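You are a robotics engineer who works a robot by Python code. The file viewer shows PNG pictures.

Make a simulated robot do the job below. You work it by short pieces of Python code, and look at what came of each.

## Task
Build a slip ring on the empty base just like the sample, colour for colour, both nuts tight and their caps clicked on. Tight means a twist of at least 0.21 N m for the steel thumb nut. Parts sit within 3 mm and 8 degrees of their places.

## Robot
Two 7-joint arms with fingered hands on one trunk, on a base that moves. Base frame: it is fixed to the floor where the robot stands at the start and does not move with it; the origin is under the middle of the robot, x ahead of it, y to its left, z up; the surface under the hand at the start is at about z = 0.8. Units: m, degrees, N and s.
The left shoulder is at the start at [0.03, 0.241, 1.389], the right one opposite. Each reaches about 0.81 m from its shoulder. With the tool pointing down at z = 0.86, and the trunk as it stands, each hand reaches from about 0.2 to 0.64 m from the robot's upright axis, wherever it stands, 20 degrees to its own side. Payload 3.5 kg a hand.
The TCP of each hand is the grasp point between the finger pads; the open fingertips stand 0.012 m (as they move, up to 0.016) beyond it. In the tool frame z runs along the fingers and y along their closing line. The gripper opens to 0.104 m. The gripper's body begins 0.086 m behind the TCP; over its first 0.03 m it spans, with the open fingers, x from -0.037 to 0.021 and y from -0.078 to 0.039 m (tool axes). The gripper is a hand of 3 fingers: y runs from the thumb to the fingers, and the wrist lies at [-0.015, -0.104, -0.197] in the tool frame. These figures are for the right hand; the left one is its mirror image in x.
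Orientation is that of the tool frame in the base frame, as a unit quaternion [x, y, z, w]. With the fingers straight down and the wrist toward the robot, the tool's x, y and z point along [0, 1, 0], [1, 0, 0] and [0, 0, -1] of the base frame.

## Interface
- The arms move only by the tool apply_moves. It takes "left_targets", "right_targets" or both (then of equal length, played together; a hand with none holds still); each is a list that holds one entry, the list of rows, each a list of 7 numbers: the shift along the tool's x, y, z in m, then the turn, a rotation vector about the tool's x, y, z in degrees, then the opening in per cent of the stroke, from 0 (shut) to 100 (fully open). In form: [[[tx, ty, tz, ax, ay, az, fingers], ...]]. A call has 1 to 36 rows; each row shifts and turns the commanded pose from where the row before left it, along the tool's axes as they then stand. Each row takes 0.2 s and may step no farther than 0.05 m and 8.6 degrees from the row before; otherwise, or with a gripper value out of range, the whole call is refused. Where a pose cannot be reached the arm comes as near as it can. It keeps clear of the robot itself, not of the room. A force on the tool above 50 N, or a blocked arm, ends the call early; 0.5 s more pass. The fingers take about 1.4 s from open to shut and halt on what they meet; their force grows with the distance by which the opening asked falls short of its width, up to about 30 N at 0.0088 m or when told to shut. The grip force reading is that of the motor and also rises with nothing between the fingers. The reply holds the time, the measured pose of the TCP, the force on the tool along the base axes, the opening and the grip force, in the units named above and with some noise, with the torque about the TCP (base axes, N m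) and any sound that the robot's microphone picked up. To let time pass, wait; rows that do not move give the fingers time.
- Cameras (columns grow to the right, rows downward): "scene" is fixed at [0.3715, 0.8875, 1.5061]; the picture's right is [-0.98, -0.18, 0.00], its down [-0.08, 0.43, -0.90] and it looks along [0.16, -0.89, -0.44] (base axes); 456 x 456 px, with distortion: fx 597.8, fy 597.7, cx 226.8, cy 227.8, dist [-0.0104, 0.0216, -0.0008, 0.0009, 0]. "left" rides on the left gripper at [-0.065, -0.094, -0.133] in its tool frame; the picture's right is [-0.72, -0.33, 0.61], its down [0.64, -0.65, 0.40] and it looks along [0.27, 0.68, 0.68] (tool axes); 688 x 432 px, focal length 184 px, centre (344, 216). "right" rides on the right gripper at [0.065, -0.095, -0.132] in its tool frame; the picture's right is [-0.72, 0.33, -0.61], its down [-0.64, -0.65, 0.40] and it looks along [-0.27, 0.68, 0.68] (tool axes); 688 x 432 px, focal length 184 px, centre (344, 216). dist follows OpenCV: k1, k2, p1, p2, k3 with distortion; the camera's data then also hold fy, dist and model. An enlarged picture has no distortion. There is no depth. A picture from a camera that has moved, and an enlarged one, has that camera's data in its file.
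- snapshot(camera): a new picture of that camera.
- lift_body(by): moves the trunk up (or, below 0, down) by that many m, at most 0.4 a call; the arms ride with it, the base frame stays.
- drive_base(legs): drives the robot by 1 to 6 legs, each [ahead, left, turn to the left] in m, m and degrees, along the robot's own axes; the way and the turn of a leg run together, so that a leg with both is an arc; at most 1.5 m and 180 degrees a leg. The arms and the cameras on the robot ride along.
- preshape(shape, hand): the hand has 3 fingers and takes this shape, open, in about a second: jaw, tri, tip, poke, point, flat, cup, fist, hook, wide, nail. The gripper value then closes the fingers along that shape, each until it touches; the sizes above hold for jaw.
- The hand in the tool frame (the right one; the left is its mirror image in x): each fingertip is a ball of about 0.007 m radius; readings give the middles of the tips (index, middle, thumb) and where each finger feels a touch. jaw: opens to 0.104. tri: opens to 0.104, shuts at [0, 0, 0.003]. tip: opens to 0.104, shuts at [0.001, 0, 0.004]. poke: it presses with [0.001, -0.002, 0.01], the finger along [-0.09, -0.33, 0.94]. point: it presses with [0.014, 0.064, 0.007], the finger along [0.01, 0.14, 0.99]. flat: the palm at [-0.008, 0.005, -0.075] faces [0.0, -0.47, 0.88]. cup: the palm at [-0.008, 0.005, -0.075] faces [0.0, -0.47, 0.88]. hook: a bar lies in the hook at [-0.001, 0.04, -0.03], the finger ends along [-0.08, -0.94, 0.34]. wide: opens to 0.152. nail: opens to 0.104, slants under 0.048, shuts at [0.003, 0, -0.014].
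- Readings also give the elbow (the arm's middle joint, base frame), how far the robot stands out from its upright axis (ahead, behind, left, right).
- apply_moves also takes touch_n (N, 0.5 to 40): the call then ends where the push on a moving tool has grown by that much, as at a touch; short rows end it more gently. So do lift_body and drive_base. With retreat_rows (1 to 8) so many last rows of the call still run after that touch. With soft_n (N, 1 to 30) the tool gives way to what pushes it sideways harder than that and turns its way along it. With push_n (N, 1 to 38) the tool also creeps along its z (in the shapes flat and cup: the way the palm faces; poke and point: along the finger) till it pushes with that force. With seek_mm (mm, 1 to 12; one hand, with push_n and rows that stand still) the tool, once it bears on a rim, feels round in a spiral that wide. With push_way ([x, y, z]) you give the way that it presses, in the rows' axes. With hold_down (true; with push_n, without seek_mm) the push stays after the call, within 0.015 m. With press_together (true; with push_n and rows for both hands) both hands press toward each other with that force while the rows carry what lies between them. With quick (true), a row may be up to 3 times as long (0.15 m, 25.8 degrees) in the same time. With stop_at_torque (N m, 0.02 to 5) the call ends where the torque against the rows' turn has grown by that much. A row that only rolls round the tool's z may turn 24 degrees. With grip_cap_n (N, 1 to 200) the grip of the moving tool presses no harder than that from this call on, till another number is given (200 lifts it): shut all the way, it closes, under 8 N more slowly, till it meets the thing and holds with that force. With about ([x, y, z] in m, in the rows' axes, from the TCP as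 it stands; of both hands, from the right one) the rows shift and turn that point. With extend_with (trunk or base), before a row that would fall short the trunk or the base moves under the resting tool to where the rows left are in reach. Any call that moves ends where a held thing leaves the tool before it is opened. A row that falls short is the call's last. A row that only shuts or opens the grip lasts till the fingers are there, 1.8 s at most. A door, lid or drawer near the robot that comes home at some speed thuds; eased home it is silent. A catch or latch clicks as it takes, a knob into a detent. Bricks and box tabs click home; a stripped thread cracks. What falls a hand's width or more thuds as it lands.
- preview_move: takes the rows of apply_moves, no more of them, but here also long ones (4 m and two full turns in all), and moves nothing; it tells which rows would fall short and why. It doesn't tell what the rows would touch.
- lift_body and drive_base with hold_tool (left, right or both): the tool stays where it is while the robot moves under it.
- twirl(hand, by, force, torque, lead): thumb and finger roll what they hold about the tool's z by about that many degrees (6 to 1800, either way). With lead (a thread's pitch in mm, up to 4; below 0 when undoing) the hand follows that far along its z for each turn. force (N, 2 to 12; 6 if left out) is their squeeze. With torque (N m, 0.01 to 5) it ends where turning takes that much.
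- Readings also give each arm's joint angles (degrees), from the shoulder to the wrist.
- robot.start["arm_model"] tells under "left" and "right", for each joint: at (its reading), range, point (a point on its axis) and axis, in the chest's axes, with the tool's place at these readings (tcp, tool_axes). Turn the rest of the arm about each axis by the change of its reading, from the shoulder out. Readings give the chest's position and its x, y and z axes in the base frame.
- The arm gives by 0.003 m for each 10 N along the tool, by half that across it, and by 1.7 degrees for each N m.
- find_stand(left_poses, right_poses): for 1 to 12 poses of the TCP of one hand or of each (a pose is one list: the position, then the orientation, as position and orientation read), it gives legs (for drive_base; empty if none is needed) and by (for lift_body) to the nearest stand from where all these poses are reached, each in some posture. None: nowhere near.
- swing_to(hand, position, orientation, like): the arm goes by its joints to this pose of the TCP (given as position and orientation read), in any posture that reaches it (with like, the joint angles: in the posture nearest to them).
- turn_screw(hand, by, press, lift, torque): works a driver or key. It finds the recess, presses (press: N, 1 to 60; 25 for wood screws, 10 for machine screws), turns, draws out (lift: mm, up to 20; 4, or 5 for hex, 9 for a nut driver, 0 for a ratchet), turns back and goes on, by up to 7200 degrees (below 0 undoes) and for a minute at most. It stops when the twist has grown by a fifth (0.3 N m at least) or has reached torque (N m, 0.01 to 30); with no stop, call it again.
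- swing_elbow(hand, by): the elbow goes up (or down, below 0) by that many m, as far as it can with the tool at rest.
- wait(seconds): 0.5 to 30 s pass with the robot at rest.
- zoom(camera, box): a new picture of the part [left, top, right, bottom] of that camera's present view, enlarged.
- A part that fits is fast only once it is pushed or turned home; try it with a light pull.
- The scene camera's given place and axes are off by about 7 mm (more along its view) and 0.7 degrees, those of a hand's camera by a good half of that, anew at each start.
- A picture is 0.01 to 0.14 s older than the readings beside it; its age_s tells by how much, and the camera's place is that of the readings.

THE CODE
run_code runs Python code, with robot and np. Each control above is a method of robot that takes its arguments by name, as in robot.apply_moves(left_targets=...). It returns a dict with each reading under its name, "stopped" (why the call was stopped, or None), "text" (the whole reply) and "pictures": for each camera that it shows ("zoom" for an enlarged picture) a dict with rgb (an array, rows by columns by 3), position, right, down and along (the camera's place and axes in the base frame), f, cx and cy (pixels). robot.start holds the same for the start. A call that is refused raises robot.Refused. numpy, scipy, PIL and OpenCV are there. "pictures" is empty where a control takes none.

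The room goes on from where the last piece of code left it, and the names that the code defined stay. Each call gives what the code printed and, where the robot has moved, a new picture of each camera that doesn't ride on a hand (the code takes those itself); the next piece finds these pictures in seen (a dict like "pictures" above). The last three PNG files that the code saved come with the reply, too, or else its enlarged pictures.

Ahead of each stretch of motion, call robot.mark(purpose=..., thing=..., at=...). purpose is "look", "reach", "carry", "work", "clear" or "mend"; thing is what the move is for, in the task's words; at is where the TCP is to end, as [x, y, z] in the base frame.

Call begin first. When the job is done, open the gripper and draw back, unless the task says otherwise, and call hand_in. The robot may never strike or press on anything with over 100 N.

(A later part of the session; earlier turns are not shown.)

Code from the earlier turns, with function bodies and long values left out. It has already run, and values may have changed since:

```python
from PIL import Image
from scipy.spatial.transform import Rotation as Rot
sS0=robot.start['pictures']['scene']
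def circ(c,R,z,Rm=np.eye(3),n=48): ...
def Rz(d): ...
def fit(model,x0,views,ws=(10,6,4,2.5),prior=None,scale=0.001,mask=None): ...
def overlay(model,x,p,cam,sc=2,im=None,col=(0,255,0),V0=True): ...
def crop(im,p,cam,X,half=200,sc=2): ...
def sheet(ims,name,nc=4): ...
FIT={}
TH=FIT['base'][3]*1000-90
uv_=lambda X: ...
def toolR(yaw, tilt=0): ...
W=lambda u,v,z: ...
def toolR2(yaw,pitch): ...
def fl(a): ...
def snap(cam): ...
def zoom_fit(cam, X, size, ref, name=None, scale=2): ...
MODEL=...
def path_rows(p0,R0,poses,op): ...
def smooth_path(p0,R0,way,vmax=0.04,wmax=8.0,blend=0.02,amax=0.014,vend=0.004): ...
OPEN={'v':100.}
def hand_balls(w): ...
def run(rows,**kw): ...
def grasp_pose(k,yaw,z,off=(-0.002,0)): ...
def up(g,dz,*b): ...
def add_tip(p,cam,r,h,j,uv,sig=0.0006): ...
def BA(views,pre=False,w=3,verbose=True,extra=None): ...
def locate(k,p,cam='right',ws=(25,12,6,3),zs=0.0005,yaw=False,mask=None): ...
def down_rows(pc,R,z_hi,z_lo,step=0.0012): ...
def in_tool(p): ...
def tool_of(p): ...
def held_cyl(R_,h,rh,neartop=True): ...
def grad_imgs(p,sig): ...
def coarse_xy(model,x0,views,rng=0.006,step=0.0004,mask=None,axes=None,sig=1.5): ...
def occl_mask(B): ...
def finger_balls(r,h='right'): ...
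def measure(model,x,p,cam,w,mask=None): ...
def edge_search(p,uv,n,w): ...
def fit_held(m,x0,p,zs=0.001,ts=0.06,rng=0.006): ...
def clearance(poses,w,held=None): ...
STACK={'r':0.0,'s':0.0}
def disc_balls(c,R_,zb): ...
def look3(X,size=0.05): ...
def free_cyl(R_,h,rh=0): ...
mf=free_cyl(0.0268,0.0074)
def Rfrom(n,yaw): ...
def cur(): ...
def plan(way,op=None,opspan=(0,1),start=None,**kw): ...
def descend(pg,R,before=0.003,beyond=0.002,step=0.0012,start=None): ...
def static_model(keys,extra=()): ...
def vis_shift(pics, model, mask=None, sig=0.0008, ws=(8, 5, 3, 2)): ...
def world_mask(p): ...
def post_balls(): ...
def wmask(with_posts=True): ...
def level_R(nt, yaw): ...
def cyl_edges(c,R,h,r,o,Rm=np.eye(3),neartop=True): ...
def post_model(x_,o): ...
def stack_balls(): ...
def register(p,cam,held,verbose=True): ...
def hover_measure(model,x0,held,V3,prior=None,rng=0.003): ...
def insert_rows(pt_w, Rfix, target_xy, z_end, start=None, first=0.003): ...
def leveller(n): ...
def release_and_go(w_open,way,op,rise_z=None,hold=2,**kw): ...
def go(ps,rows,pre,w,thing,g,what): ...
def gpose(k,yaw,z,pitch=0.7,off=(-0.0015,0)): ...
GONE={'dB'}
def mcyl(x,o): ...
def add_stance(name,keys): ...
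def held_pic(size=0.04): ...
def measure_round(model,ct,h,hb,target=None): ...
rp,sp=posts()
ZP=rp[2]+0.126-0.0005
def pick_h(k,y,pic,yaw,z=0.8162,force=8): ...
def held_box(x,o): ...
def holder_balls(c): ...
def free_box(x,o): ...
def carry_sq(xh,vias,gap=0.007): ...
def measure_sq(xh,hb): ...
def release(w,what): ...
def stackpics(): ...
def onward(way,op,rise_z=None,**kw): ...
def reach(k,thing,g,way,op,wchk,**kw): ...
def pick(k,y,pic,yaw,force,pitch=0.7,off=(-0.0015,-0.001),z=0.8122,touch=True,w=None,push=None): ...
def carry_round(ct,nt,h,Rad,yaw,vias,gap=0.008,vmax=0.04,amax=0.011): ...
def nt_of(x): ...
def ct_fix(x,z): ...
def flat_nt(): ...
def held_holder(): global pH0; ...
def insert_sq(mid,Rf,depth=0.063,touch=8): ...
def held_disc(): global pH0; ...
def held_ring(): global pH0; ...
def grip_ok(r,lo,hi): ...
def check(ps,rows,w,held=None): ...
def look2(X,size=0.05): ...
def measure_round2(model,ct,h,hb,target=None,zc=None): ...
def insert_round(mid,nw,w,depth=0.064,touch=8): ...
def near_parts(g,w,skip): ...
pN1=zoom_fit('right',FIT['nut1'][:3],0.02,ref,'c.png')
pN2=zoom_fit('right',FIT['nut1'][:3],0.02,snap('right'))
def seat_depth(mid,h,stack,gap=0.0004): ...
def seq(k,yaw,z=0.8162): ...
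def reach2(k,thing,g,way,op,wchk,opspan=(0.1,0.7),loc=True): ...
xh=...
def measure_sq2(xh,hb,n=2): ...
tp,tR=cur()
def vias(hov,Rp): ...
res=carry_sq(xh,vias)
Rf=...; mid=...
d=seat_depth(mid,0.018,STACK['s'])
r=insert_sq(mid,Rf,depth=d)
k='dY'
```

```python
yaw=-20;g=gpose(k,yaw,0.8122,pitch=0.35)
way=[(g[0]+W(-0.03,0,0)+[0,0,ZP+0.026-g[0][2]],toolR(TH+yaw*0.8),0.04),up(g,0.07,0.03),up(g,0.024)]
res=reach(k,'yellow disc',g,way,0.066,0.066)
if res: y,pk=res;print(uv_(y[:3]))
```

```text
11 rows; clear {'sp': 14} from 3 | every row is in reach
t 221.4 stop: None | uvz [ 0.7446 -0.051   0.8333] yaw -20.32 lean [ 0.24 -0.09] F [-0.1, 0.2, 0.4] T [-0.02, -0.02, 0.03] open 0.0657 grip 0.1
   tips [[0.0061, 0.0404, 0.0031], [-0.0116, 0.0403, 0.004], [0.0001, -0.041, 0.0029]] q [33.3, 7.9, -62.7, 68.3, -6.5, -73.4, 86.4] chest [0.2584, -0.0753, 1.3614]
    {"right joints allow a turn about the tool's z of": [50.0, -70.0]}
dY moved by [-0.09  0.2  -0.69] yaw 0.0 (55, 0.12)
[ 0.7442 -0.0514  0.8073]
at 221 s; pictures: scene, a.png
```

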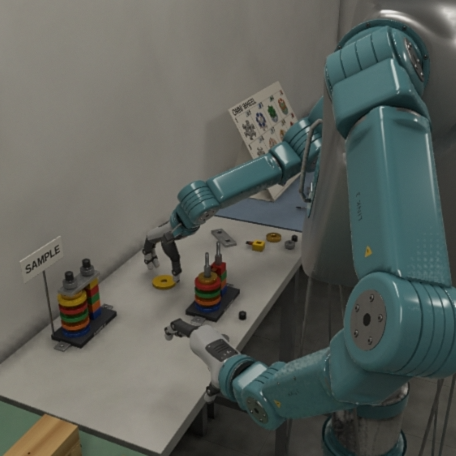

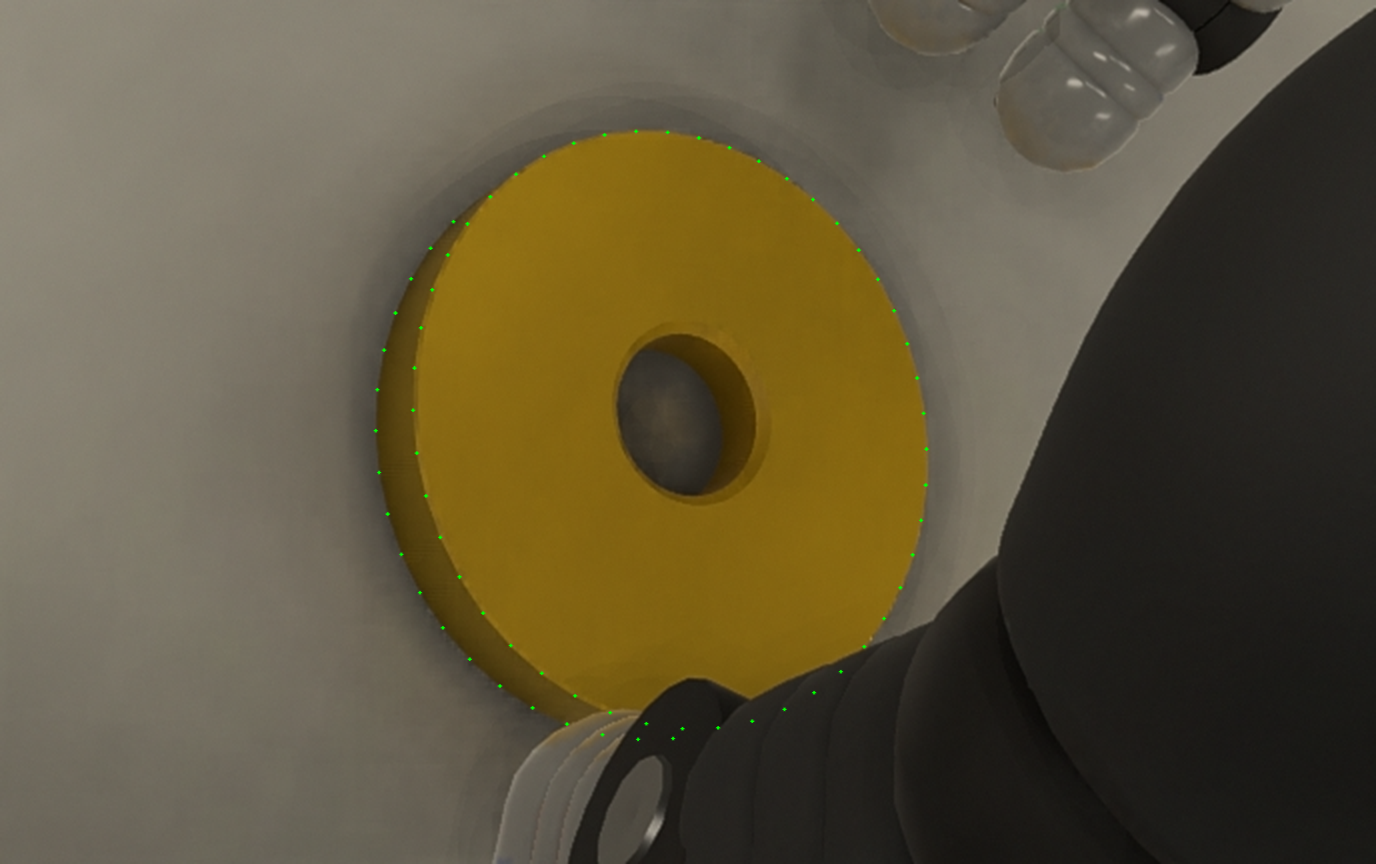

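```python
print(tool_of(pk)[0][2],y[2],cur()[0][2],tool_of(pk)[0][2]-y[2]+0.808)
def pick(k,y,pic,yaw,force,pitch=0.7,off=(-0.0015,-0.001),z=0.8122,touch=True,w=None,push=None,ztop=None):
    R=toolR2(TH+yaw,pitch);p=y[:3].copy();p[2]=z;p=p-R@np.array([off[0],off[1],0])
    st=tool_of(pic);c=cur()[0];zs=c[2] if ztop is None else 0.7*(st[0][2]-y[2]+ztop)+0.3*c[2];st=(np.r_[st[0][:2],zs],st[1])
    ps,rows=descend(p,R,0.002,0.0032 if touch else 0.0001,start=st)
    if not check(ps,rows,w or OPEN['v']*0.00104): return None
    r=run(rows,touch_n=1.8) if touch else run(rows)
    if touch and cur()[0][2]>z+0.004: print('stopped high');return None
    kw={'push_n':push} if push else {}
    return run([[0,0,0,0,0,0,0]]*3,grip_cap_n=force,**kw)
r=pick(k,y,pk,yaw,3,pitch=0.35,off=(-0.001,-0.002),push=2.5,ztop=0.808)
if r is not None:
    x=held_disc();print(x)
```

```text
0.8338231493810471 0.8073327744266079 0.8335615746905236 0.8344903749544392
9 rows; clear {'sp': 25} from 0 | every row is in reach
t 224.2 stop: stopped in row 9 (right hand): the force on the tool changed by as much as was asked; the commanded pose now lies on the row's line, as far along as the tool got | uvz [ 0.7478 -0.0501  0.812 ] yaw -19.8 lean [ 0.24 -0.09] F [-1.0, 0.0, 0.7] T [0.01, 0.01, -0.02] open 0.0669 grip 0.1
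   tips [[0.0061, 0.0404, 0.0031], [-0.0116, 0.0403, 0.004], [0.0001, -0.041, 0.0029]] q [34.2, 5.8, -64.4, 60.6, -6.6, -68.1, 88.2] chest [0.2582, -0.0753, 1.362]
    {'right_touch': [None, None, [0.0032, -0.046, 0.0115]], "right joints allow a turn about the tool's z of": [40.0, -70.0], 'stopped in row 9 (right hand)': "the force on the tool changed by as much as was asked; the commanded pose now lies on the row's line, as far along as the tool got"}
t 225.8 stop: None | uvz [ 0.7479 -0.05    0.8122] yaw -19.8 lean [ 0.24 -0.09] F [-0.6, 0.0, 3.4] T [0.01, 0.06, 0.0] open 0.0477 grip 3.2
   tips [[0.0058, 0.0266, 0.0048], [-0.0097, 0.0284, 0.0044], [0.0002, -0.037, 0.0031]] q [34.3, 5.8, -64.4, 60.5, -6.5, -68.0, 88.2] chest [0.2579, -0.0752, 1.362]
    {'left_mean force': [0.16, 0.02, 0.39], 'right_mean force': [-0.35, 0.2, 2.71], 'right_touch': [[0.0071, 0.0234, 0.007], [-0.0089, 0.0233, 0.0082], [0.0026, -0.035, 0.0074]], "right joints allow a turn about the tool's z of": [40.0, -70.0]}
in hand [-2.39 -3.35  4.86] [0.09 0.03] (36, 0.14)
[-0.0024 -0.0033  0.0049  0.0016  0.0005]
at 226 s; pictures: scene, a.png
```

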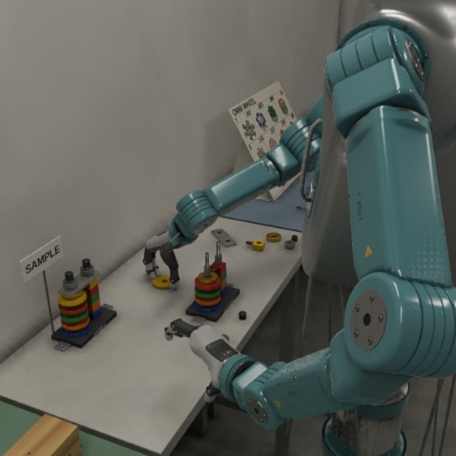

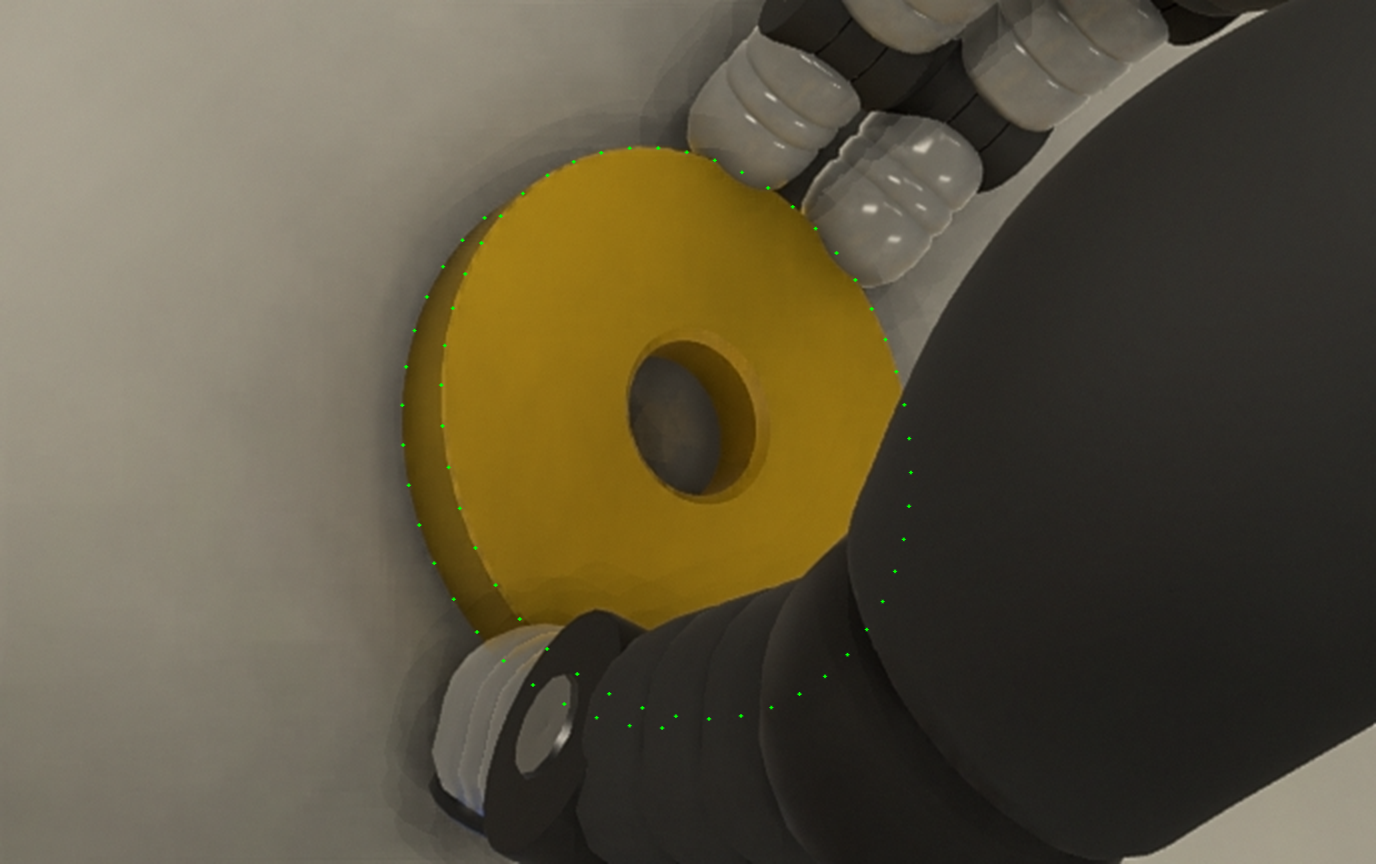

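```python
GONE.add('dY')
ct=x[:3].copy();tp,tR=cur()
def carry_round(ct,nt,h,Rad,yaw,vias,gap=0.008,vmax=0.04,amax=0.011,ease=False,target=None):
    target=rp if target is None else target
    Rp=level_R(nt,yaw);inh=ct-nt*h;hov=np.r_[target[:2],ZP+gap]-Rp@inh
    p0,R0=cur();pre=[(p0+[0,0,d],R0) for d in(0.0005,0.001,0.0018)] if ease else []
    ps=pre+smooth_path(*(pre[-1] if pre else (p0,R0)),vias(hov,Rp)+[(hov+[0,0,0.005],Rp,0.008),(hov,Rp)],vmax=vmax,amax=amax,vend=0.002)
    rows=path_rows(p0,R0,ps,OPEN['v'])
    hb=disc_balls(inh,Rad,inh[2])
    if not check(ps,rows,2*Rad-0.006,hb): return None
    r=run(rows);print('aim',uv_(hov))
    return r,np.vstack([hb,hb-[0,0,0.004,0]])
robot.mark(purpose='carry',thing='yellow disc',at=fl(np.r_[rp[:2],0.897]))
def vias(hov,Rp):
    return [(tp+[0,0,0.06],tR,0.03),(W(0.70,-0.03,hov[2]+0.008),Rot.from_matrix([tR,Rp]).mean().as_matrix(),0.04)]
res=carry_round(ct,flat_nt(),0.008,0.027,8,vias,vmax=0.026,amax=0.005,ease=True)
if res:
    r,hb=res
    if r['stopped'] is None: mid,nw=measure_round2(mf,ct,0.008,hb)
```

```text
19 rows; clear {'rp': 9, 'sp': 21} from 6 | every row is in reach
t 230.1 stop: None | uvz [0.609  0.008  0.9553] yaw 7.95 lean [0.44 0.25] F [0.4, -0.1, -0.3] T [0.01, -0.06, 0.02] open 0.0461 grip 2.9
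   tips [[0.0058, 0.0266, 0.0048], [-0.0113, 0.0266, 0.0047], [0.0002, -0.037, 0.0031]] q [30.7, 17.7, -72.3, 114.9, -2.7, -93.9, 71.0] chest [0.2584, -0.0753, 1.3618]
    {'right_touch': [[0.0057, 0.0205, 0.0052], [-0.0076, 0.0215, 0.0039], [-0.0002, -0.0304, 0.0037]], "right joints allow a turn about the tool's z of": [40.0, -250.0]}
aim [0.6093 0.0067 0.9582]
 reg scene [0.06 0.02 0.43] (144, 0.21)
 reg left [-0.47 -0.55  0.17] (152, 0.41)
 fit (119, 0.25)
offset uv mm [-0.38 -0.96  8.71] tilt [-0.04 -0.09] in tool [-0.0043 -0.0031  0.0058]
at 230 s; pictures: scene, a.png
```

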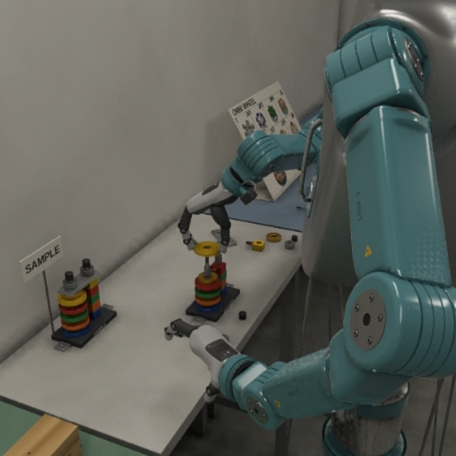

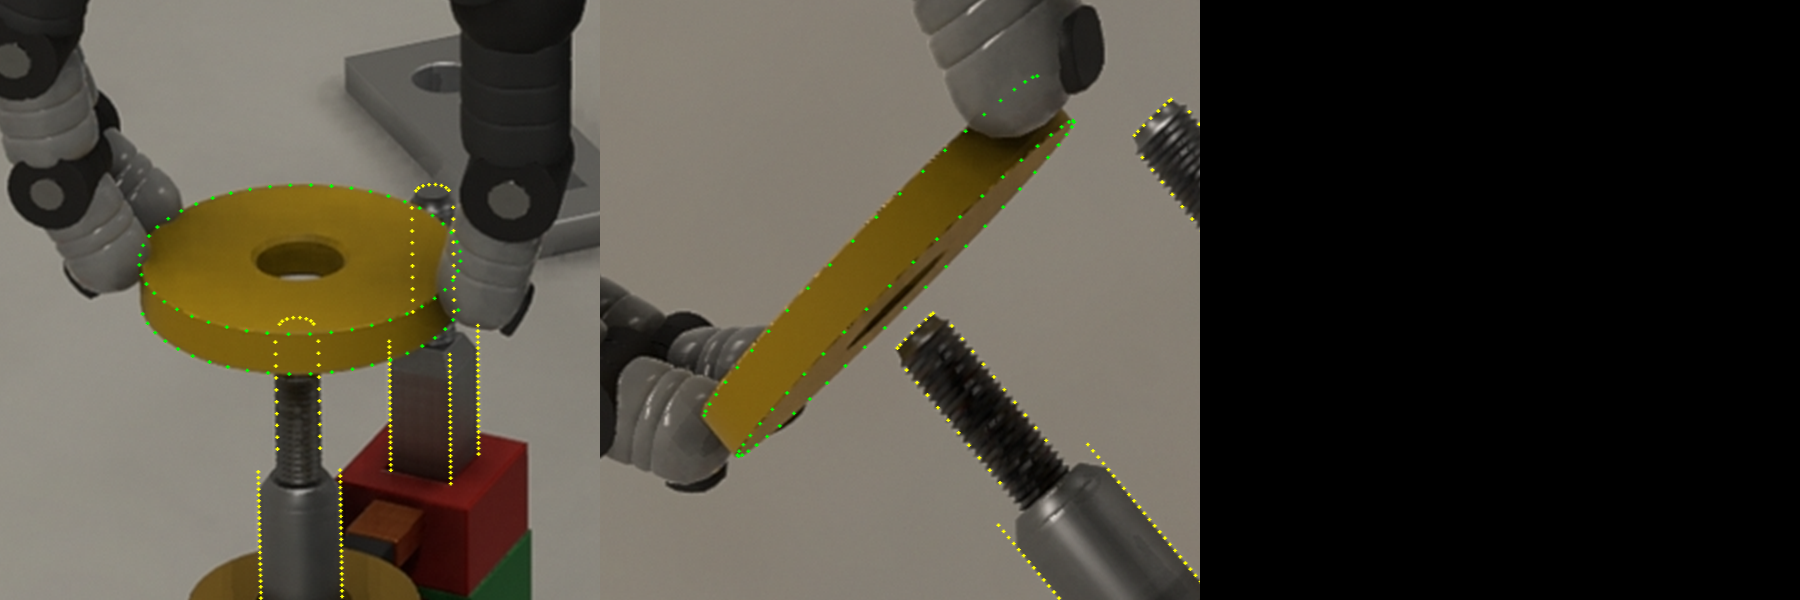

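```python
d=seat_depth(mid,0.008,STACK['r']);print(d)
r=insert_round(mid,nw,0.05,depth=d)
if r is not None and r['stopped'] is None:
    release(0.062,'yellow disc');STACK['r']=0.080;stackpics()
```

```text
0.039317543848018444
every row is in reach {'rp': 11, 'stack': 3}
t 233.0 stop: None | uvz [0.6102 0.0088 0.8978] yaw 7.95 lean [0.38 0.16] F [0.7, -0.2, -0.3] T [0.01, -0.01, -0.03] open 0.0468 grip 2.8
   tips [[0.0058, 0.0266, 0.0048], [-0.0119, 0.0267, 0.0036], [0.0017, -0.0361, 0.0032]] q [28.0, 17.7, -75.1, 105.4, -6.4, -83.9, 74.3] chest [0.2583, -0.0755, 1.3617]
    {'right_touch': [[0.0063, 0.022, 0.0047], [-0.0091, 0.0212, 0.0049], [0.0005, -0.0295, 0.0046]], "right joints allow a turn about the tool's z of": [60.0, -80.0]}
t 234.2 stop: None | uvz [0.6101 0.0091 0.8981] yaw 7.95 lean [0.44 0.25] F [-0.4, 0.9, 0.2] T [0.02, 0.01, 0.0] open 0.0637 grip 0.0
   tips [[0.0061, 0.038, 0.0049], [-0.0105, 0.0383, 0.0035], [-0.0003, -0.0408, 0.0025]] q [28.0, 17.7, -75.1, 105.4, -6.4, -83.9, 74.3] chest [0.2583, -0.0753, 1.3617]
    {'left_mean force': [-0.17, 0.21, -0.11], 'right_mean force': [0.1, -0.54, -0.1], "right joints allow a turn about the tool's z of": [60.0, -80.0]}
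at 234 s; pictures: scene, a.png, b.png
```

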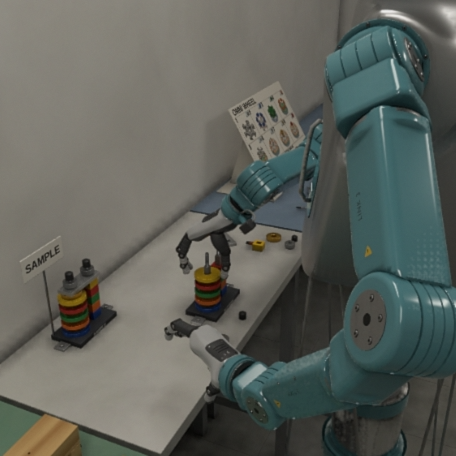

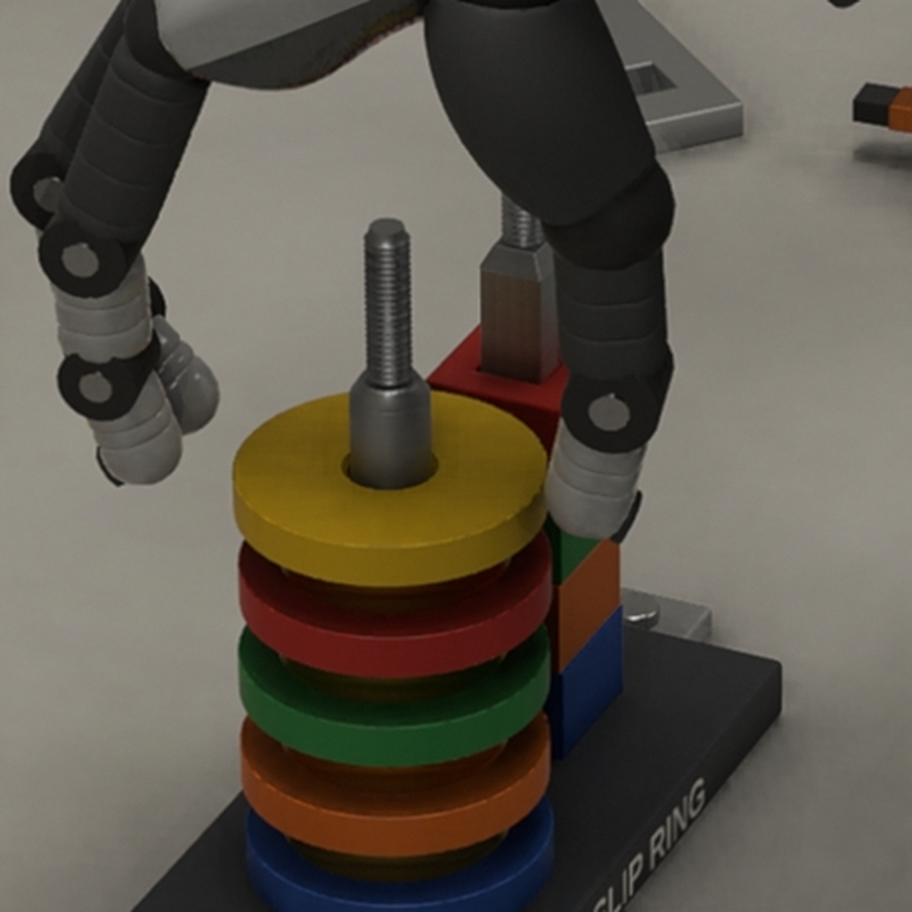

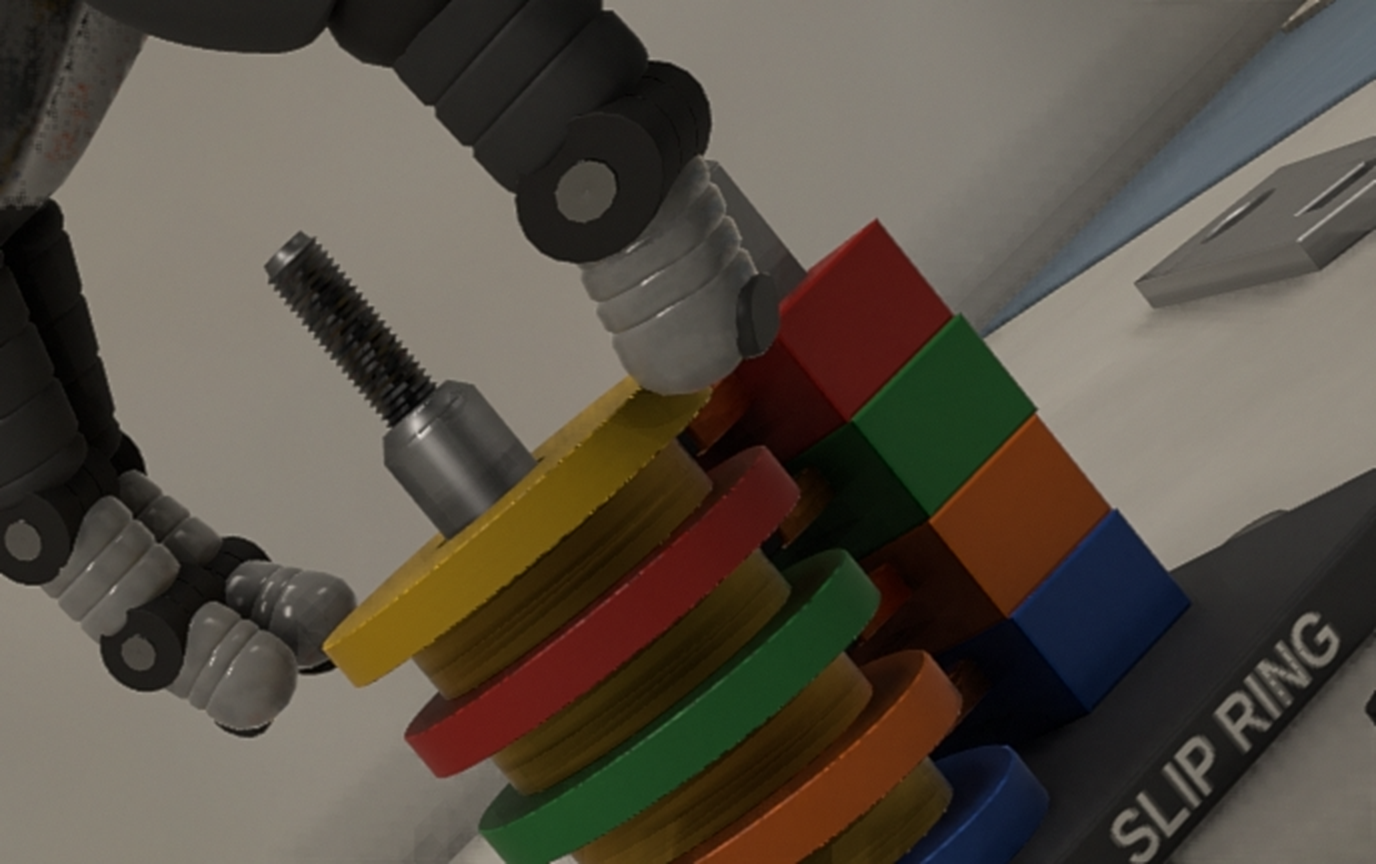

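```python
pS=zoom_fit('scene',W(0.575,-0.34,0.81),0.06,sS0)
im=pS['rgb']
for k_ in('rE','hY','nut2','cap2'):
    print(k_,FIT[k_],MODEL.get(k_))
im=None
for k_ in('rE','hY','nut2','cap2'):
    if k_ in MODEL: im=overlay(MODEL[k_],FIT[k_],pS,'scene',im=im)
Image.fromarray(im).save('a.png')
```

```text
rE [ 0.4845 -0.5042  0.8101  0.0198  0.0095  0.0083] <function <lambda> at 0x7f9fa2220180>
hY [ 0.5161 -0.4429  0.8184 -0.0103  0.0259  0.0259  0.0178  0.0126] <function <lambda> at 0x7f9fa2220360>
nut2 [ 0.4299 -0.4581  0.8169  0.0135  0.013   0.0044] <function <lambda> at 0x7f9fa2220180>
cap2 [ 0.4305 -0.5035  0.8136  0.0078  0.013 ] <function <lambda> at 0x7f9fa2221120>
at 234 s; pictures: a.png
```

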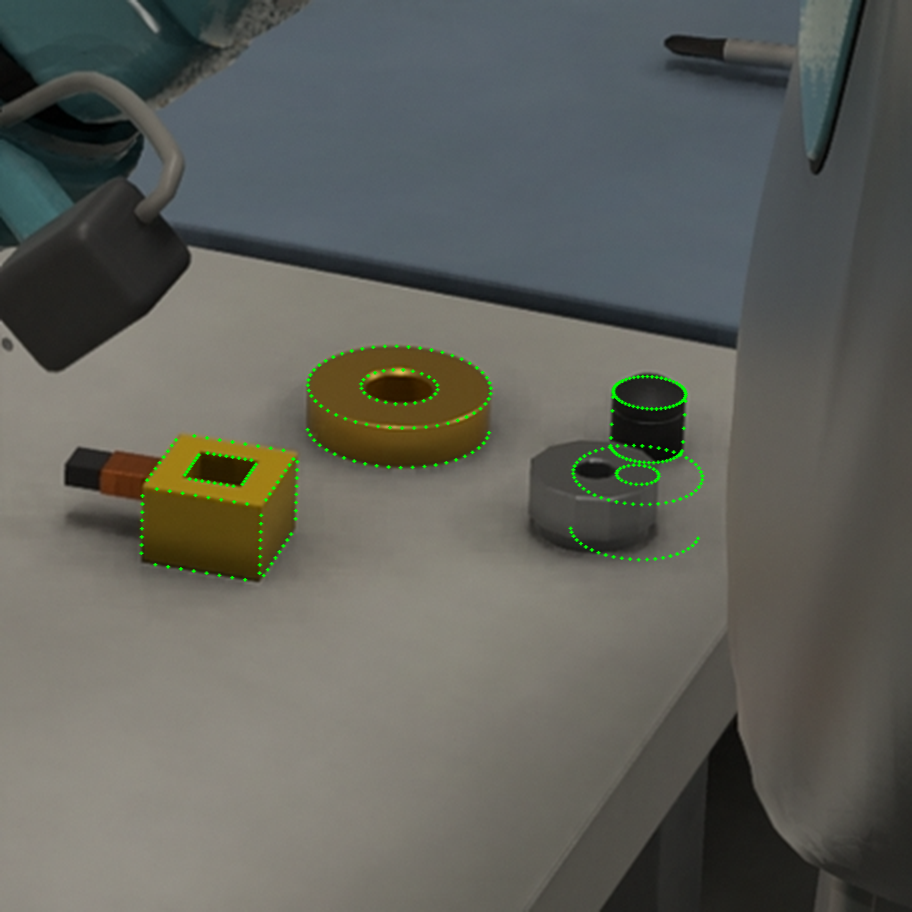

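```python
def nut_edges(c,ph,Rc,hb_,rh,o,Rm=np.eye(3),ch=0.0005):
    # c: middle of the top face; 12-sided body of corner radius Rc and height hb_
    P,T,V=[],[],[];ax=Rm[:,2];hz=(o-c)@ax
    a=ph+np.arange(13)*np.pi/6;C=np.stack([np.cos(a),np.sin(a),0*a],1)@Rm.T
    fr=[]
    for i in range(12):
        n=C[i]+C[i+1];n/=np.linalg.norm(n);m=c+n*Rc*0.966-ax*hb_/2;fr.append((o-m)@n/np.linalg.norm(o-m))
    for i in range(12):
        t=C[i+1]-C[i];t/=np.linalg.norm(t);front=fr[i]>0.06;back=fr[i]<-0.02
        for s in(0.25,0.5,0.75):
            q=c+(C[i]*(1-s)+C[i+1]*s)*Rc
            P+=[q-ax*ch*0.5,q-ax*hb_];T+=[t,t];V+=[(back and hz>0) or (front and hz<0),(front and hz>-hb_) or (back and hz<-hb_)]
        sil=(fr[i]>0)!=(fr[i-1]>0)
        for s in(0.25,0.5,0.75): P.append(c+C[i]*Rc-ax*hb_*s);T.append(ax);V.append(sil)
    if rh:
        P3,T3,N3=circ(c,rh,0,Rm,24);P+=list(P3);T+=list(T3);V+=[hz>0]*24
    return np.array(P),np.array(T),np.array(V)
mn=lambda x,o:nut_edges(x[:3],x[3]*100,x[4],x[5],0,o)
best=None
for ph in np.arange(0,30,5):
    x0=np.r_[FIT['nut1'][:2],0.814,np.radians(ph)/100,0.0137,0.011]
    x_,q=fit(mn,x0,[(pN1,'right'),(pN2,'right')],ws=(12,6,3),prior=lambda x:np.array([(x[2]-0.814)/0.001]))
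    print(ph,uv_(x_[:3]),np.degrees(x_[3]*100).round(1),x_[4:],q)
    if best is None or q[1]<best[1][1]: best=(x_,q)
xn1=best[0]
pN1L=zoom_fit('left',xn1[:3]-[0,0,0.006],0.02,snap('left'))
sheet([crop(overlay(mn,xn1,p,c),p,c,xn1[:3]-[0,0,0.006],300) for p,c in((pN1,'right'),(pN2,'right'),(pN1L,'left'))],'a.png',3)
```

```text
0 [0.5307 0.0983 0.8129] 1.7 [0.0138 0.0117] (73, 1.35)
5 [0.5304 0.0983 0.814 ] 15.4 [0.0138 0.0112] (74, 0.43)
10 [0.5303 0.0983 0.8141] 15.6 [0.0137 0.0112] (74, 0.53)
15 [0.5304 0.0983 0.814 ] 15.6 [0.0137 0.0114] (71, 0.54)
20 [0.5286 0.098  0.8179] 15.6 [0.0131 0.0103] (71, 0.65)
25 [0.5304 0.0983 0.8139] 15.6 [0.0138 0.0112] (72, 0.55)
at 234 s; pictures: a.png
```

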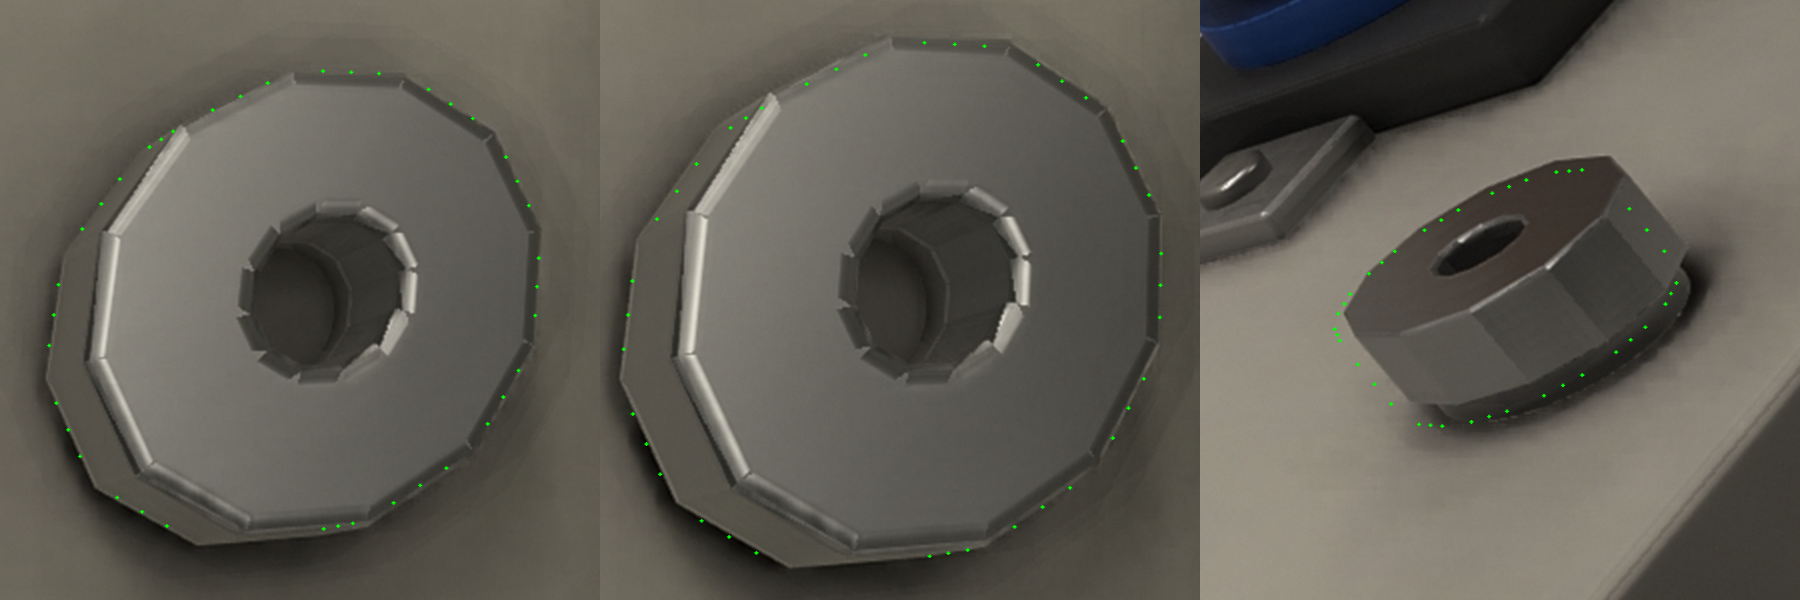

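```python
def mnc(x,o):
    P,T,V=nut_edges(x[:3],x[3]*100,x[4],x[5],0,o)
    c=x[:3]-[0,0,x[6]];P2,T2,N2=circ(c,x[7],0,np.eye(3));dd=o-P2;dd/=np.linalg.norm(dd,axis=1)[:,None]
    V2=((dd*N2).sum(1)>0.05)&(dd[:,2]<0.75)
    return np.vstack([P,P2]),np.vstack([T,T2]),np.r_[V,V2]
x0=np.r_[xn1[:5],0.0105,0.014,0.012]
xL=coarse_xy(mnc,x0,[(pN1L,'left')],rng=0.003,step=0.0003)
xL,q=fit(mnc,xL,[(pN1L,'left')],ws=(12,6,3),prior=lambda x:np.array([(x[4]-0.01378)/0.00002]));print(uv_(xL[:3]),np.degrees(xL[3]*100),xL[4:],q)
NUT=xL[4:].copy()
best=None
for ph in np.arange(0,30,6):
    m_=lambda x,o:mnc(np.r_[x[:2],0.8141,x[2],NUT],o)
    x0=np.r_[W(0.5415,-0.337,0)[:2],np.radians(ph)/100]
    x_,q=fit(m_,x0,[(pS,'scene')],ws=(8,4,2.5));print(ph,uv_(np.r_[x_[:2],0]),np.degrees(x_[2]*100),q)
    if best is None or q[1]<best[1][1]: best=(x_,q)
xn2=np.r_[best[0][:2],0.8141,best[0][2],NUT];xn1=np.r_[xn1[:4],NUT]
sheet([crop(overlay(mnc,xL,pN1L,'left'),pN1L,'left',xL[:3]-[0,0,0.006],300),crop(overlay(mnc,xn2,pS,'scene'),pS,'scene',xn2[:3]-[0,0,0.006],300)],'a.png',2)
```

```text
[0.5287 0.0977 0.8147] 15.960737372045088 [0.0138 0.0098 0.0145 0.0125] (65, 0.16)
0 [ 0.5433 -0.3374  0.    ] -8.88701666571382 (64, 0.46)
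6 [ 0.5433 -0.3373  0.    ] 5.852810328855283 (64, 0.68)
12 [ 0.5432 -0.3374  0.    ] 15.729618021682501 (62, 0.4)
18 [ 0.5432 -0.3374  0.    ] 15.923782355177622 (62, 0.39)
24 [ 0.5432 -0.3375  0.    ] 20.155663482002144 (62, 0.47)
at 234 s; pictures: a.png
```

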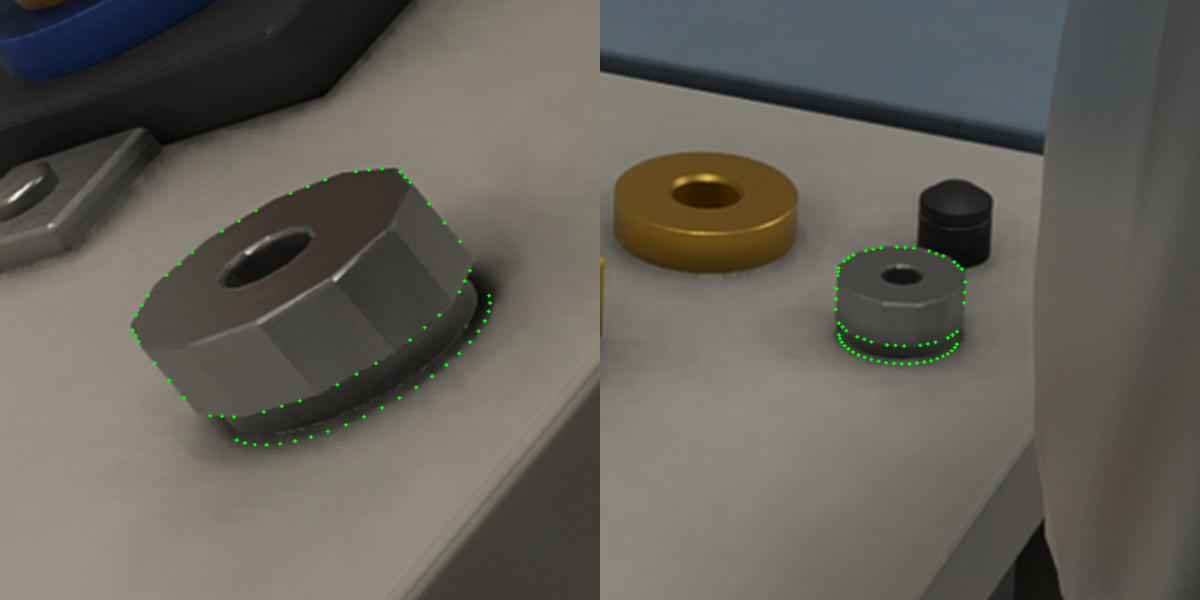

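```python
NUT=np.array([0.0138,0.0099,0.0136,0.0118]);xn1[4:]=NUT;xn2[4:]=NUT
FIT['nut2'][:3]=xn2[:3];FIT['nut1'][:3]=xn1[:3]
k='rE'
for yaw in(-10,0,30,36,42): print(yaw,near_parts(gpose(k,yaw,0.8122,pitch=0.2),0.052,k))
yaw=36;g=gpose(k,yaw,0.8122,pitch=0.2)
way=[(W(0.605,-0.12,ZP+0.028),toolR(TH+15),0.05),up(g,0.075,0.05),up(g,0.026)]
res=reach(k,'brass ring',g,way,0.052,0.056)
if res: y,pk=res;print(uv_(y[:3]))
```

```text
-10 {'nut2': 8, 'cap2': 13}
0 {'nut2': 11, 'cap2': 9}
30 {'hY': 15, 'cap2': 8}
36 {'hY': 11, 'cap2': 10}
42 {'hY': 8, 'cap2': 12}
15 rows; clear {'rp': 15, 'sp': 27} from 2 | every row is in reach
t 237.6 stop: None | uvz [ 0.5962 -0.365   0.841 ] yaw 36.04 lean [0.15 0.07] F [-0.2, -0.2, 0.6] T [-0.01, 0.0, 0.02] open 0.0523 grip 0.1
   tips [[0.0056, 0.0332, 0.0044], [-0.0117, 0.0334, 0.0042], [0.0001, -0.034, 0.0034]] q [19.4, 75.0, -74.1, 96.0, 18.1, -2.8, 42.6] chest [0.2582, -0.0753, 1.3623]
    {"right joints allow a turn about the tool's z of": [0.0, 0.0]}
rE moved by [-0.22 -0.18 -0.53] yaw 0.0 (83, 0.35)
[ 0.5967 -0.3643  0.8096]
at 238 s; pictures: scene, a.png
```

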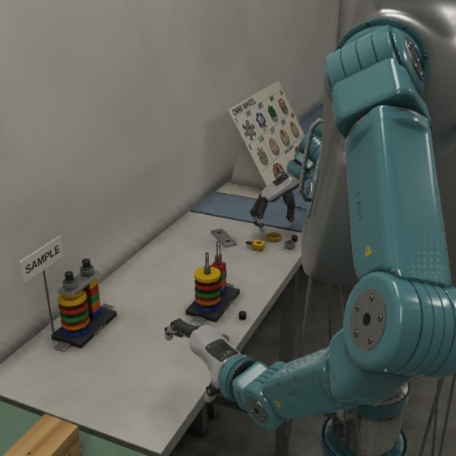

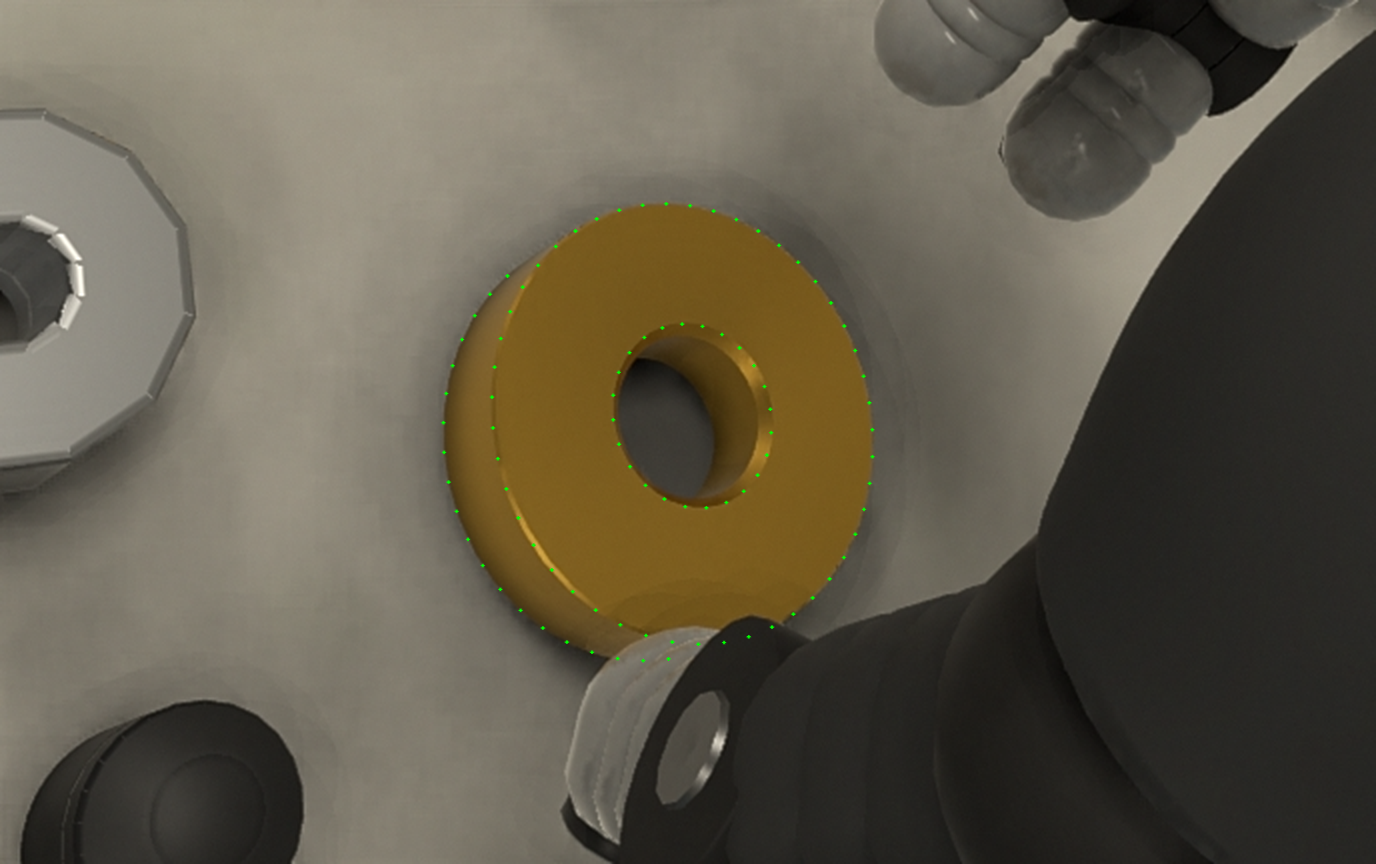

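```python
ref=snap('right');pN4=zoom_fit('right',FIT['nut2'][:3],0.02,ref);pC4=zoom_fit('right',FIT['cap2'][:3],0.015,ref,'c.png')
r=pick(k,y,pk,yaw,6,pitch=0.2,ztop=0.810)
if r is not None:
    x=held_ring();ct=ct_fix(x,0.0022);print(ct)
    ref=snap('right');pN5=zoom_fit('right',FIT['nut2'][:3],0.02,ref);pC5=zoom_fit('right',FIT['cap2'][:3],0.015,ref)
```

```text
9 rows; clear {} from 0 | every row is in reach
t 240.4 stop: stopped in row 9 (right hand): the force on the tool changed by as much as was asked; the commanded pose now lies on the row's line, as far along as the tool got | uvz [ 0.5967 -0.3601  0.8122] yaw 36.04 lean [ 0.11 -0.04] F [1.1, -1.0, 0.1] T [0.01, -0.02, 0.03] open 0.0517 grip 0.1
   tips [[0.0056, 0.0332, 0.0044], [-0.0117, 0.0334, 0.0042], [0.0003, -0.0349, 0.0022]] q [17.2, 69.9, -72.4, 90.1, 16.8, -1.7, 41.8] chest [0.2582, -0.0752, 1.3622]
    {"right joints allow a turn about the tool's z of": [0.0, 0.0], 'stopped in row 9 (right hand)': "the force on the tool changed by as much as was asked; the commanded pose now lies on the row's line, as far along as the tool got"}
t 241.7 stop: None | uvz [ 0.5966 -0.3602  0.8124] yaw 35.95 lean [-0.04 -0.11] F [-1.3, -0.4, 1.1] T [0.0, -0.01, 0.0] open 0.0323 grip 6.3
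   tips [[0.0052, 0.0211, 0.005], [-0.0115, 0.023, 0.0035], [0.0003, -0.026, 0.0033]] q [17.1, 69.9, -72.3, 90.2, 16.8, -1.6, 41.8] chest [0.2581, -0.0753, 1.3623]
    {'left_mean force': [-0.49, -0.14, 0.07], 'right_mean force': [-0.21, 0.11, 0.76], 'right_touch': [[0.0059, 0.0199, 0.0074], [-0.0101, 0.0173, 0.0036], [-0.0005, -0.0199, 0.0024]], "right joints allow a turn about the tool's z of": [0.0, 0.0]}
in hand [-2.93 -1.34  1.3 ] [0.68 1.57] (51, 0.33)
[-0.0034 -0.0008  0.0022]
at 242 s; pictures: scene, c.png, b.png
```

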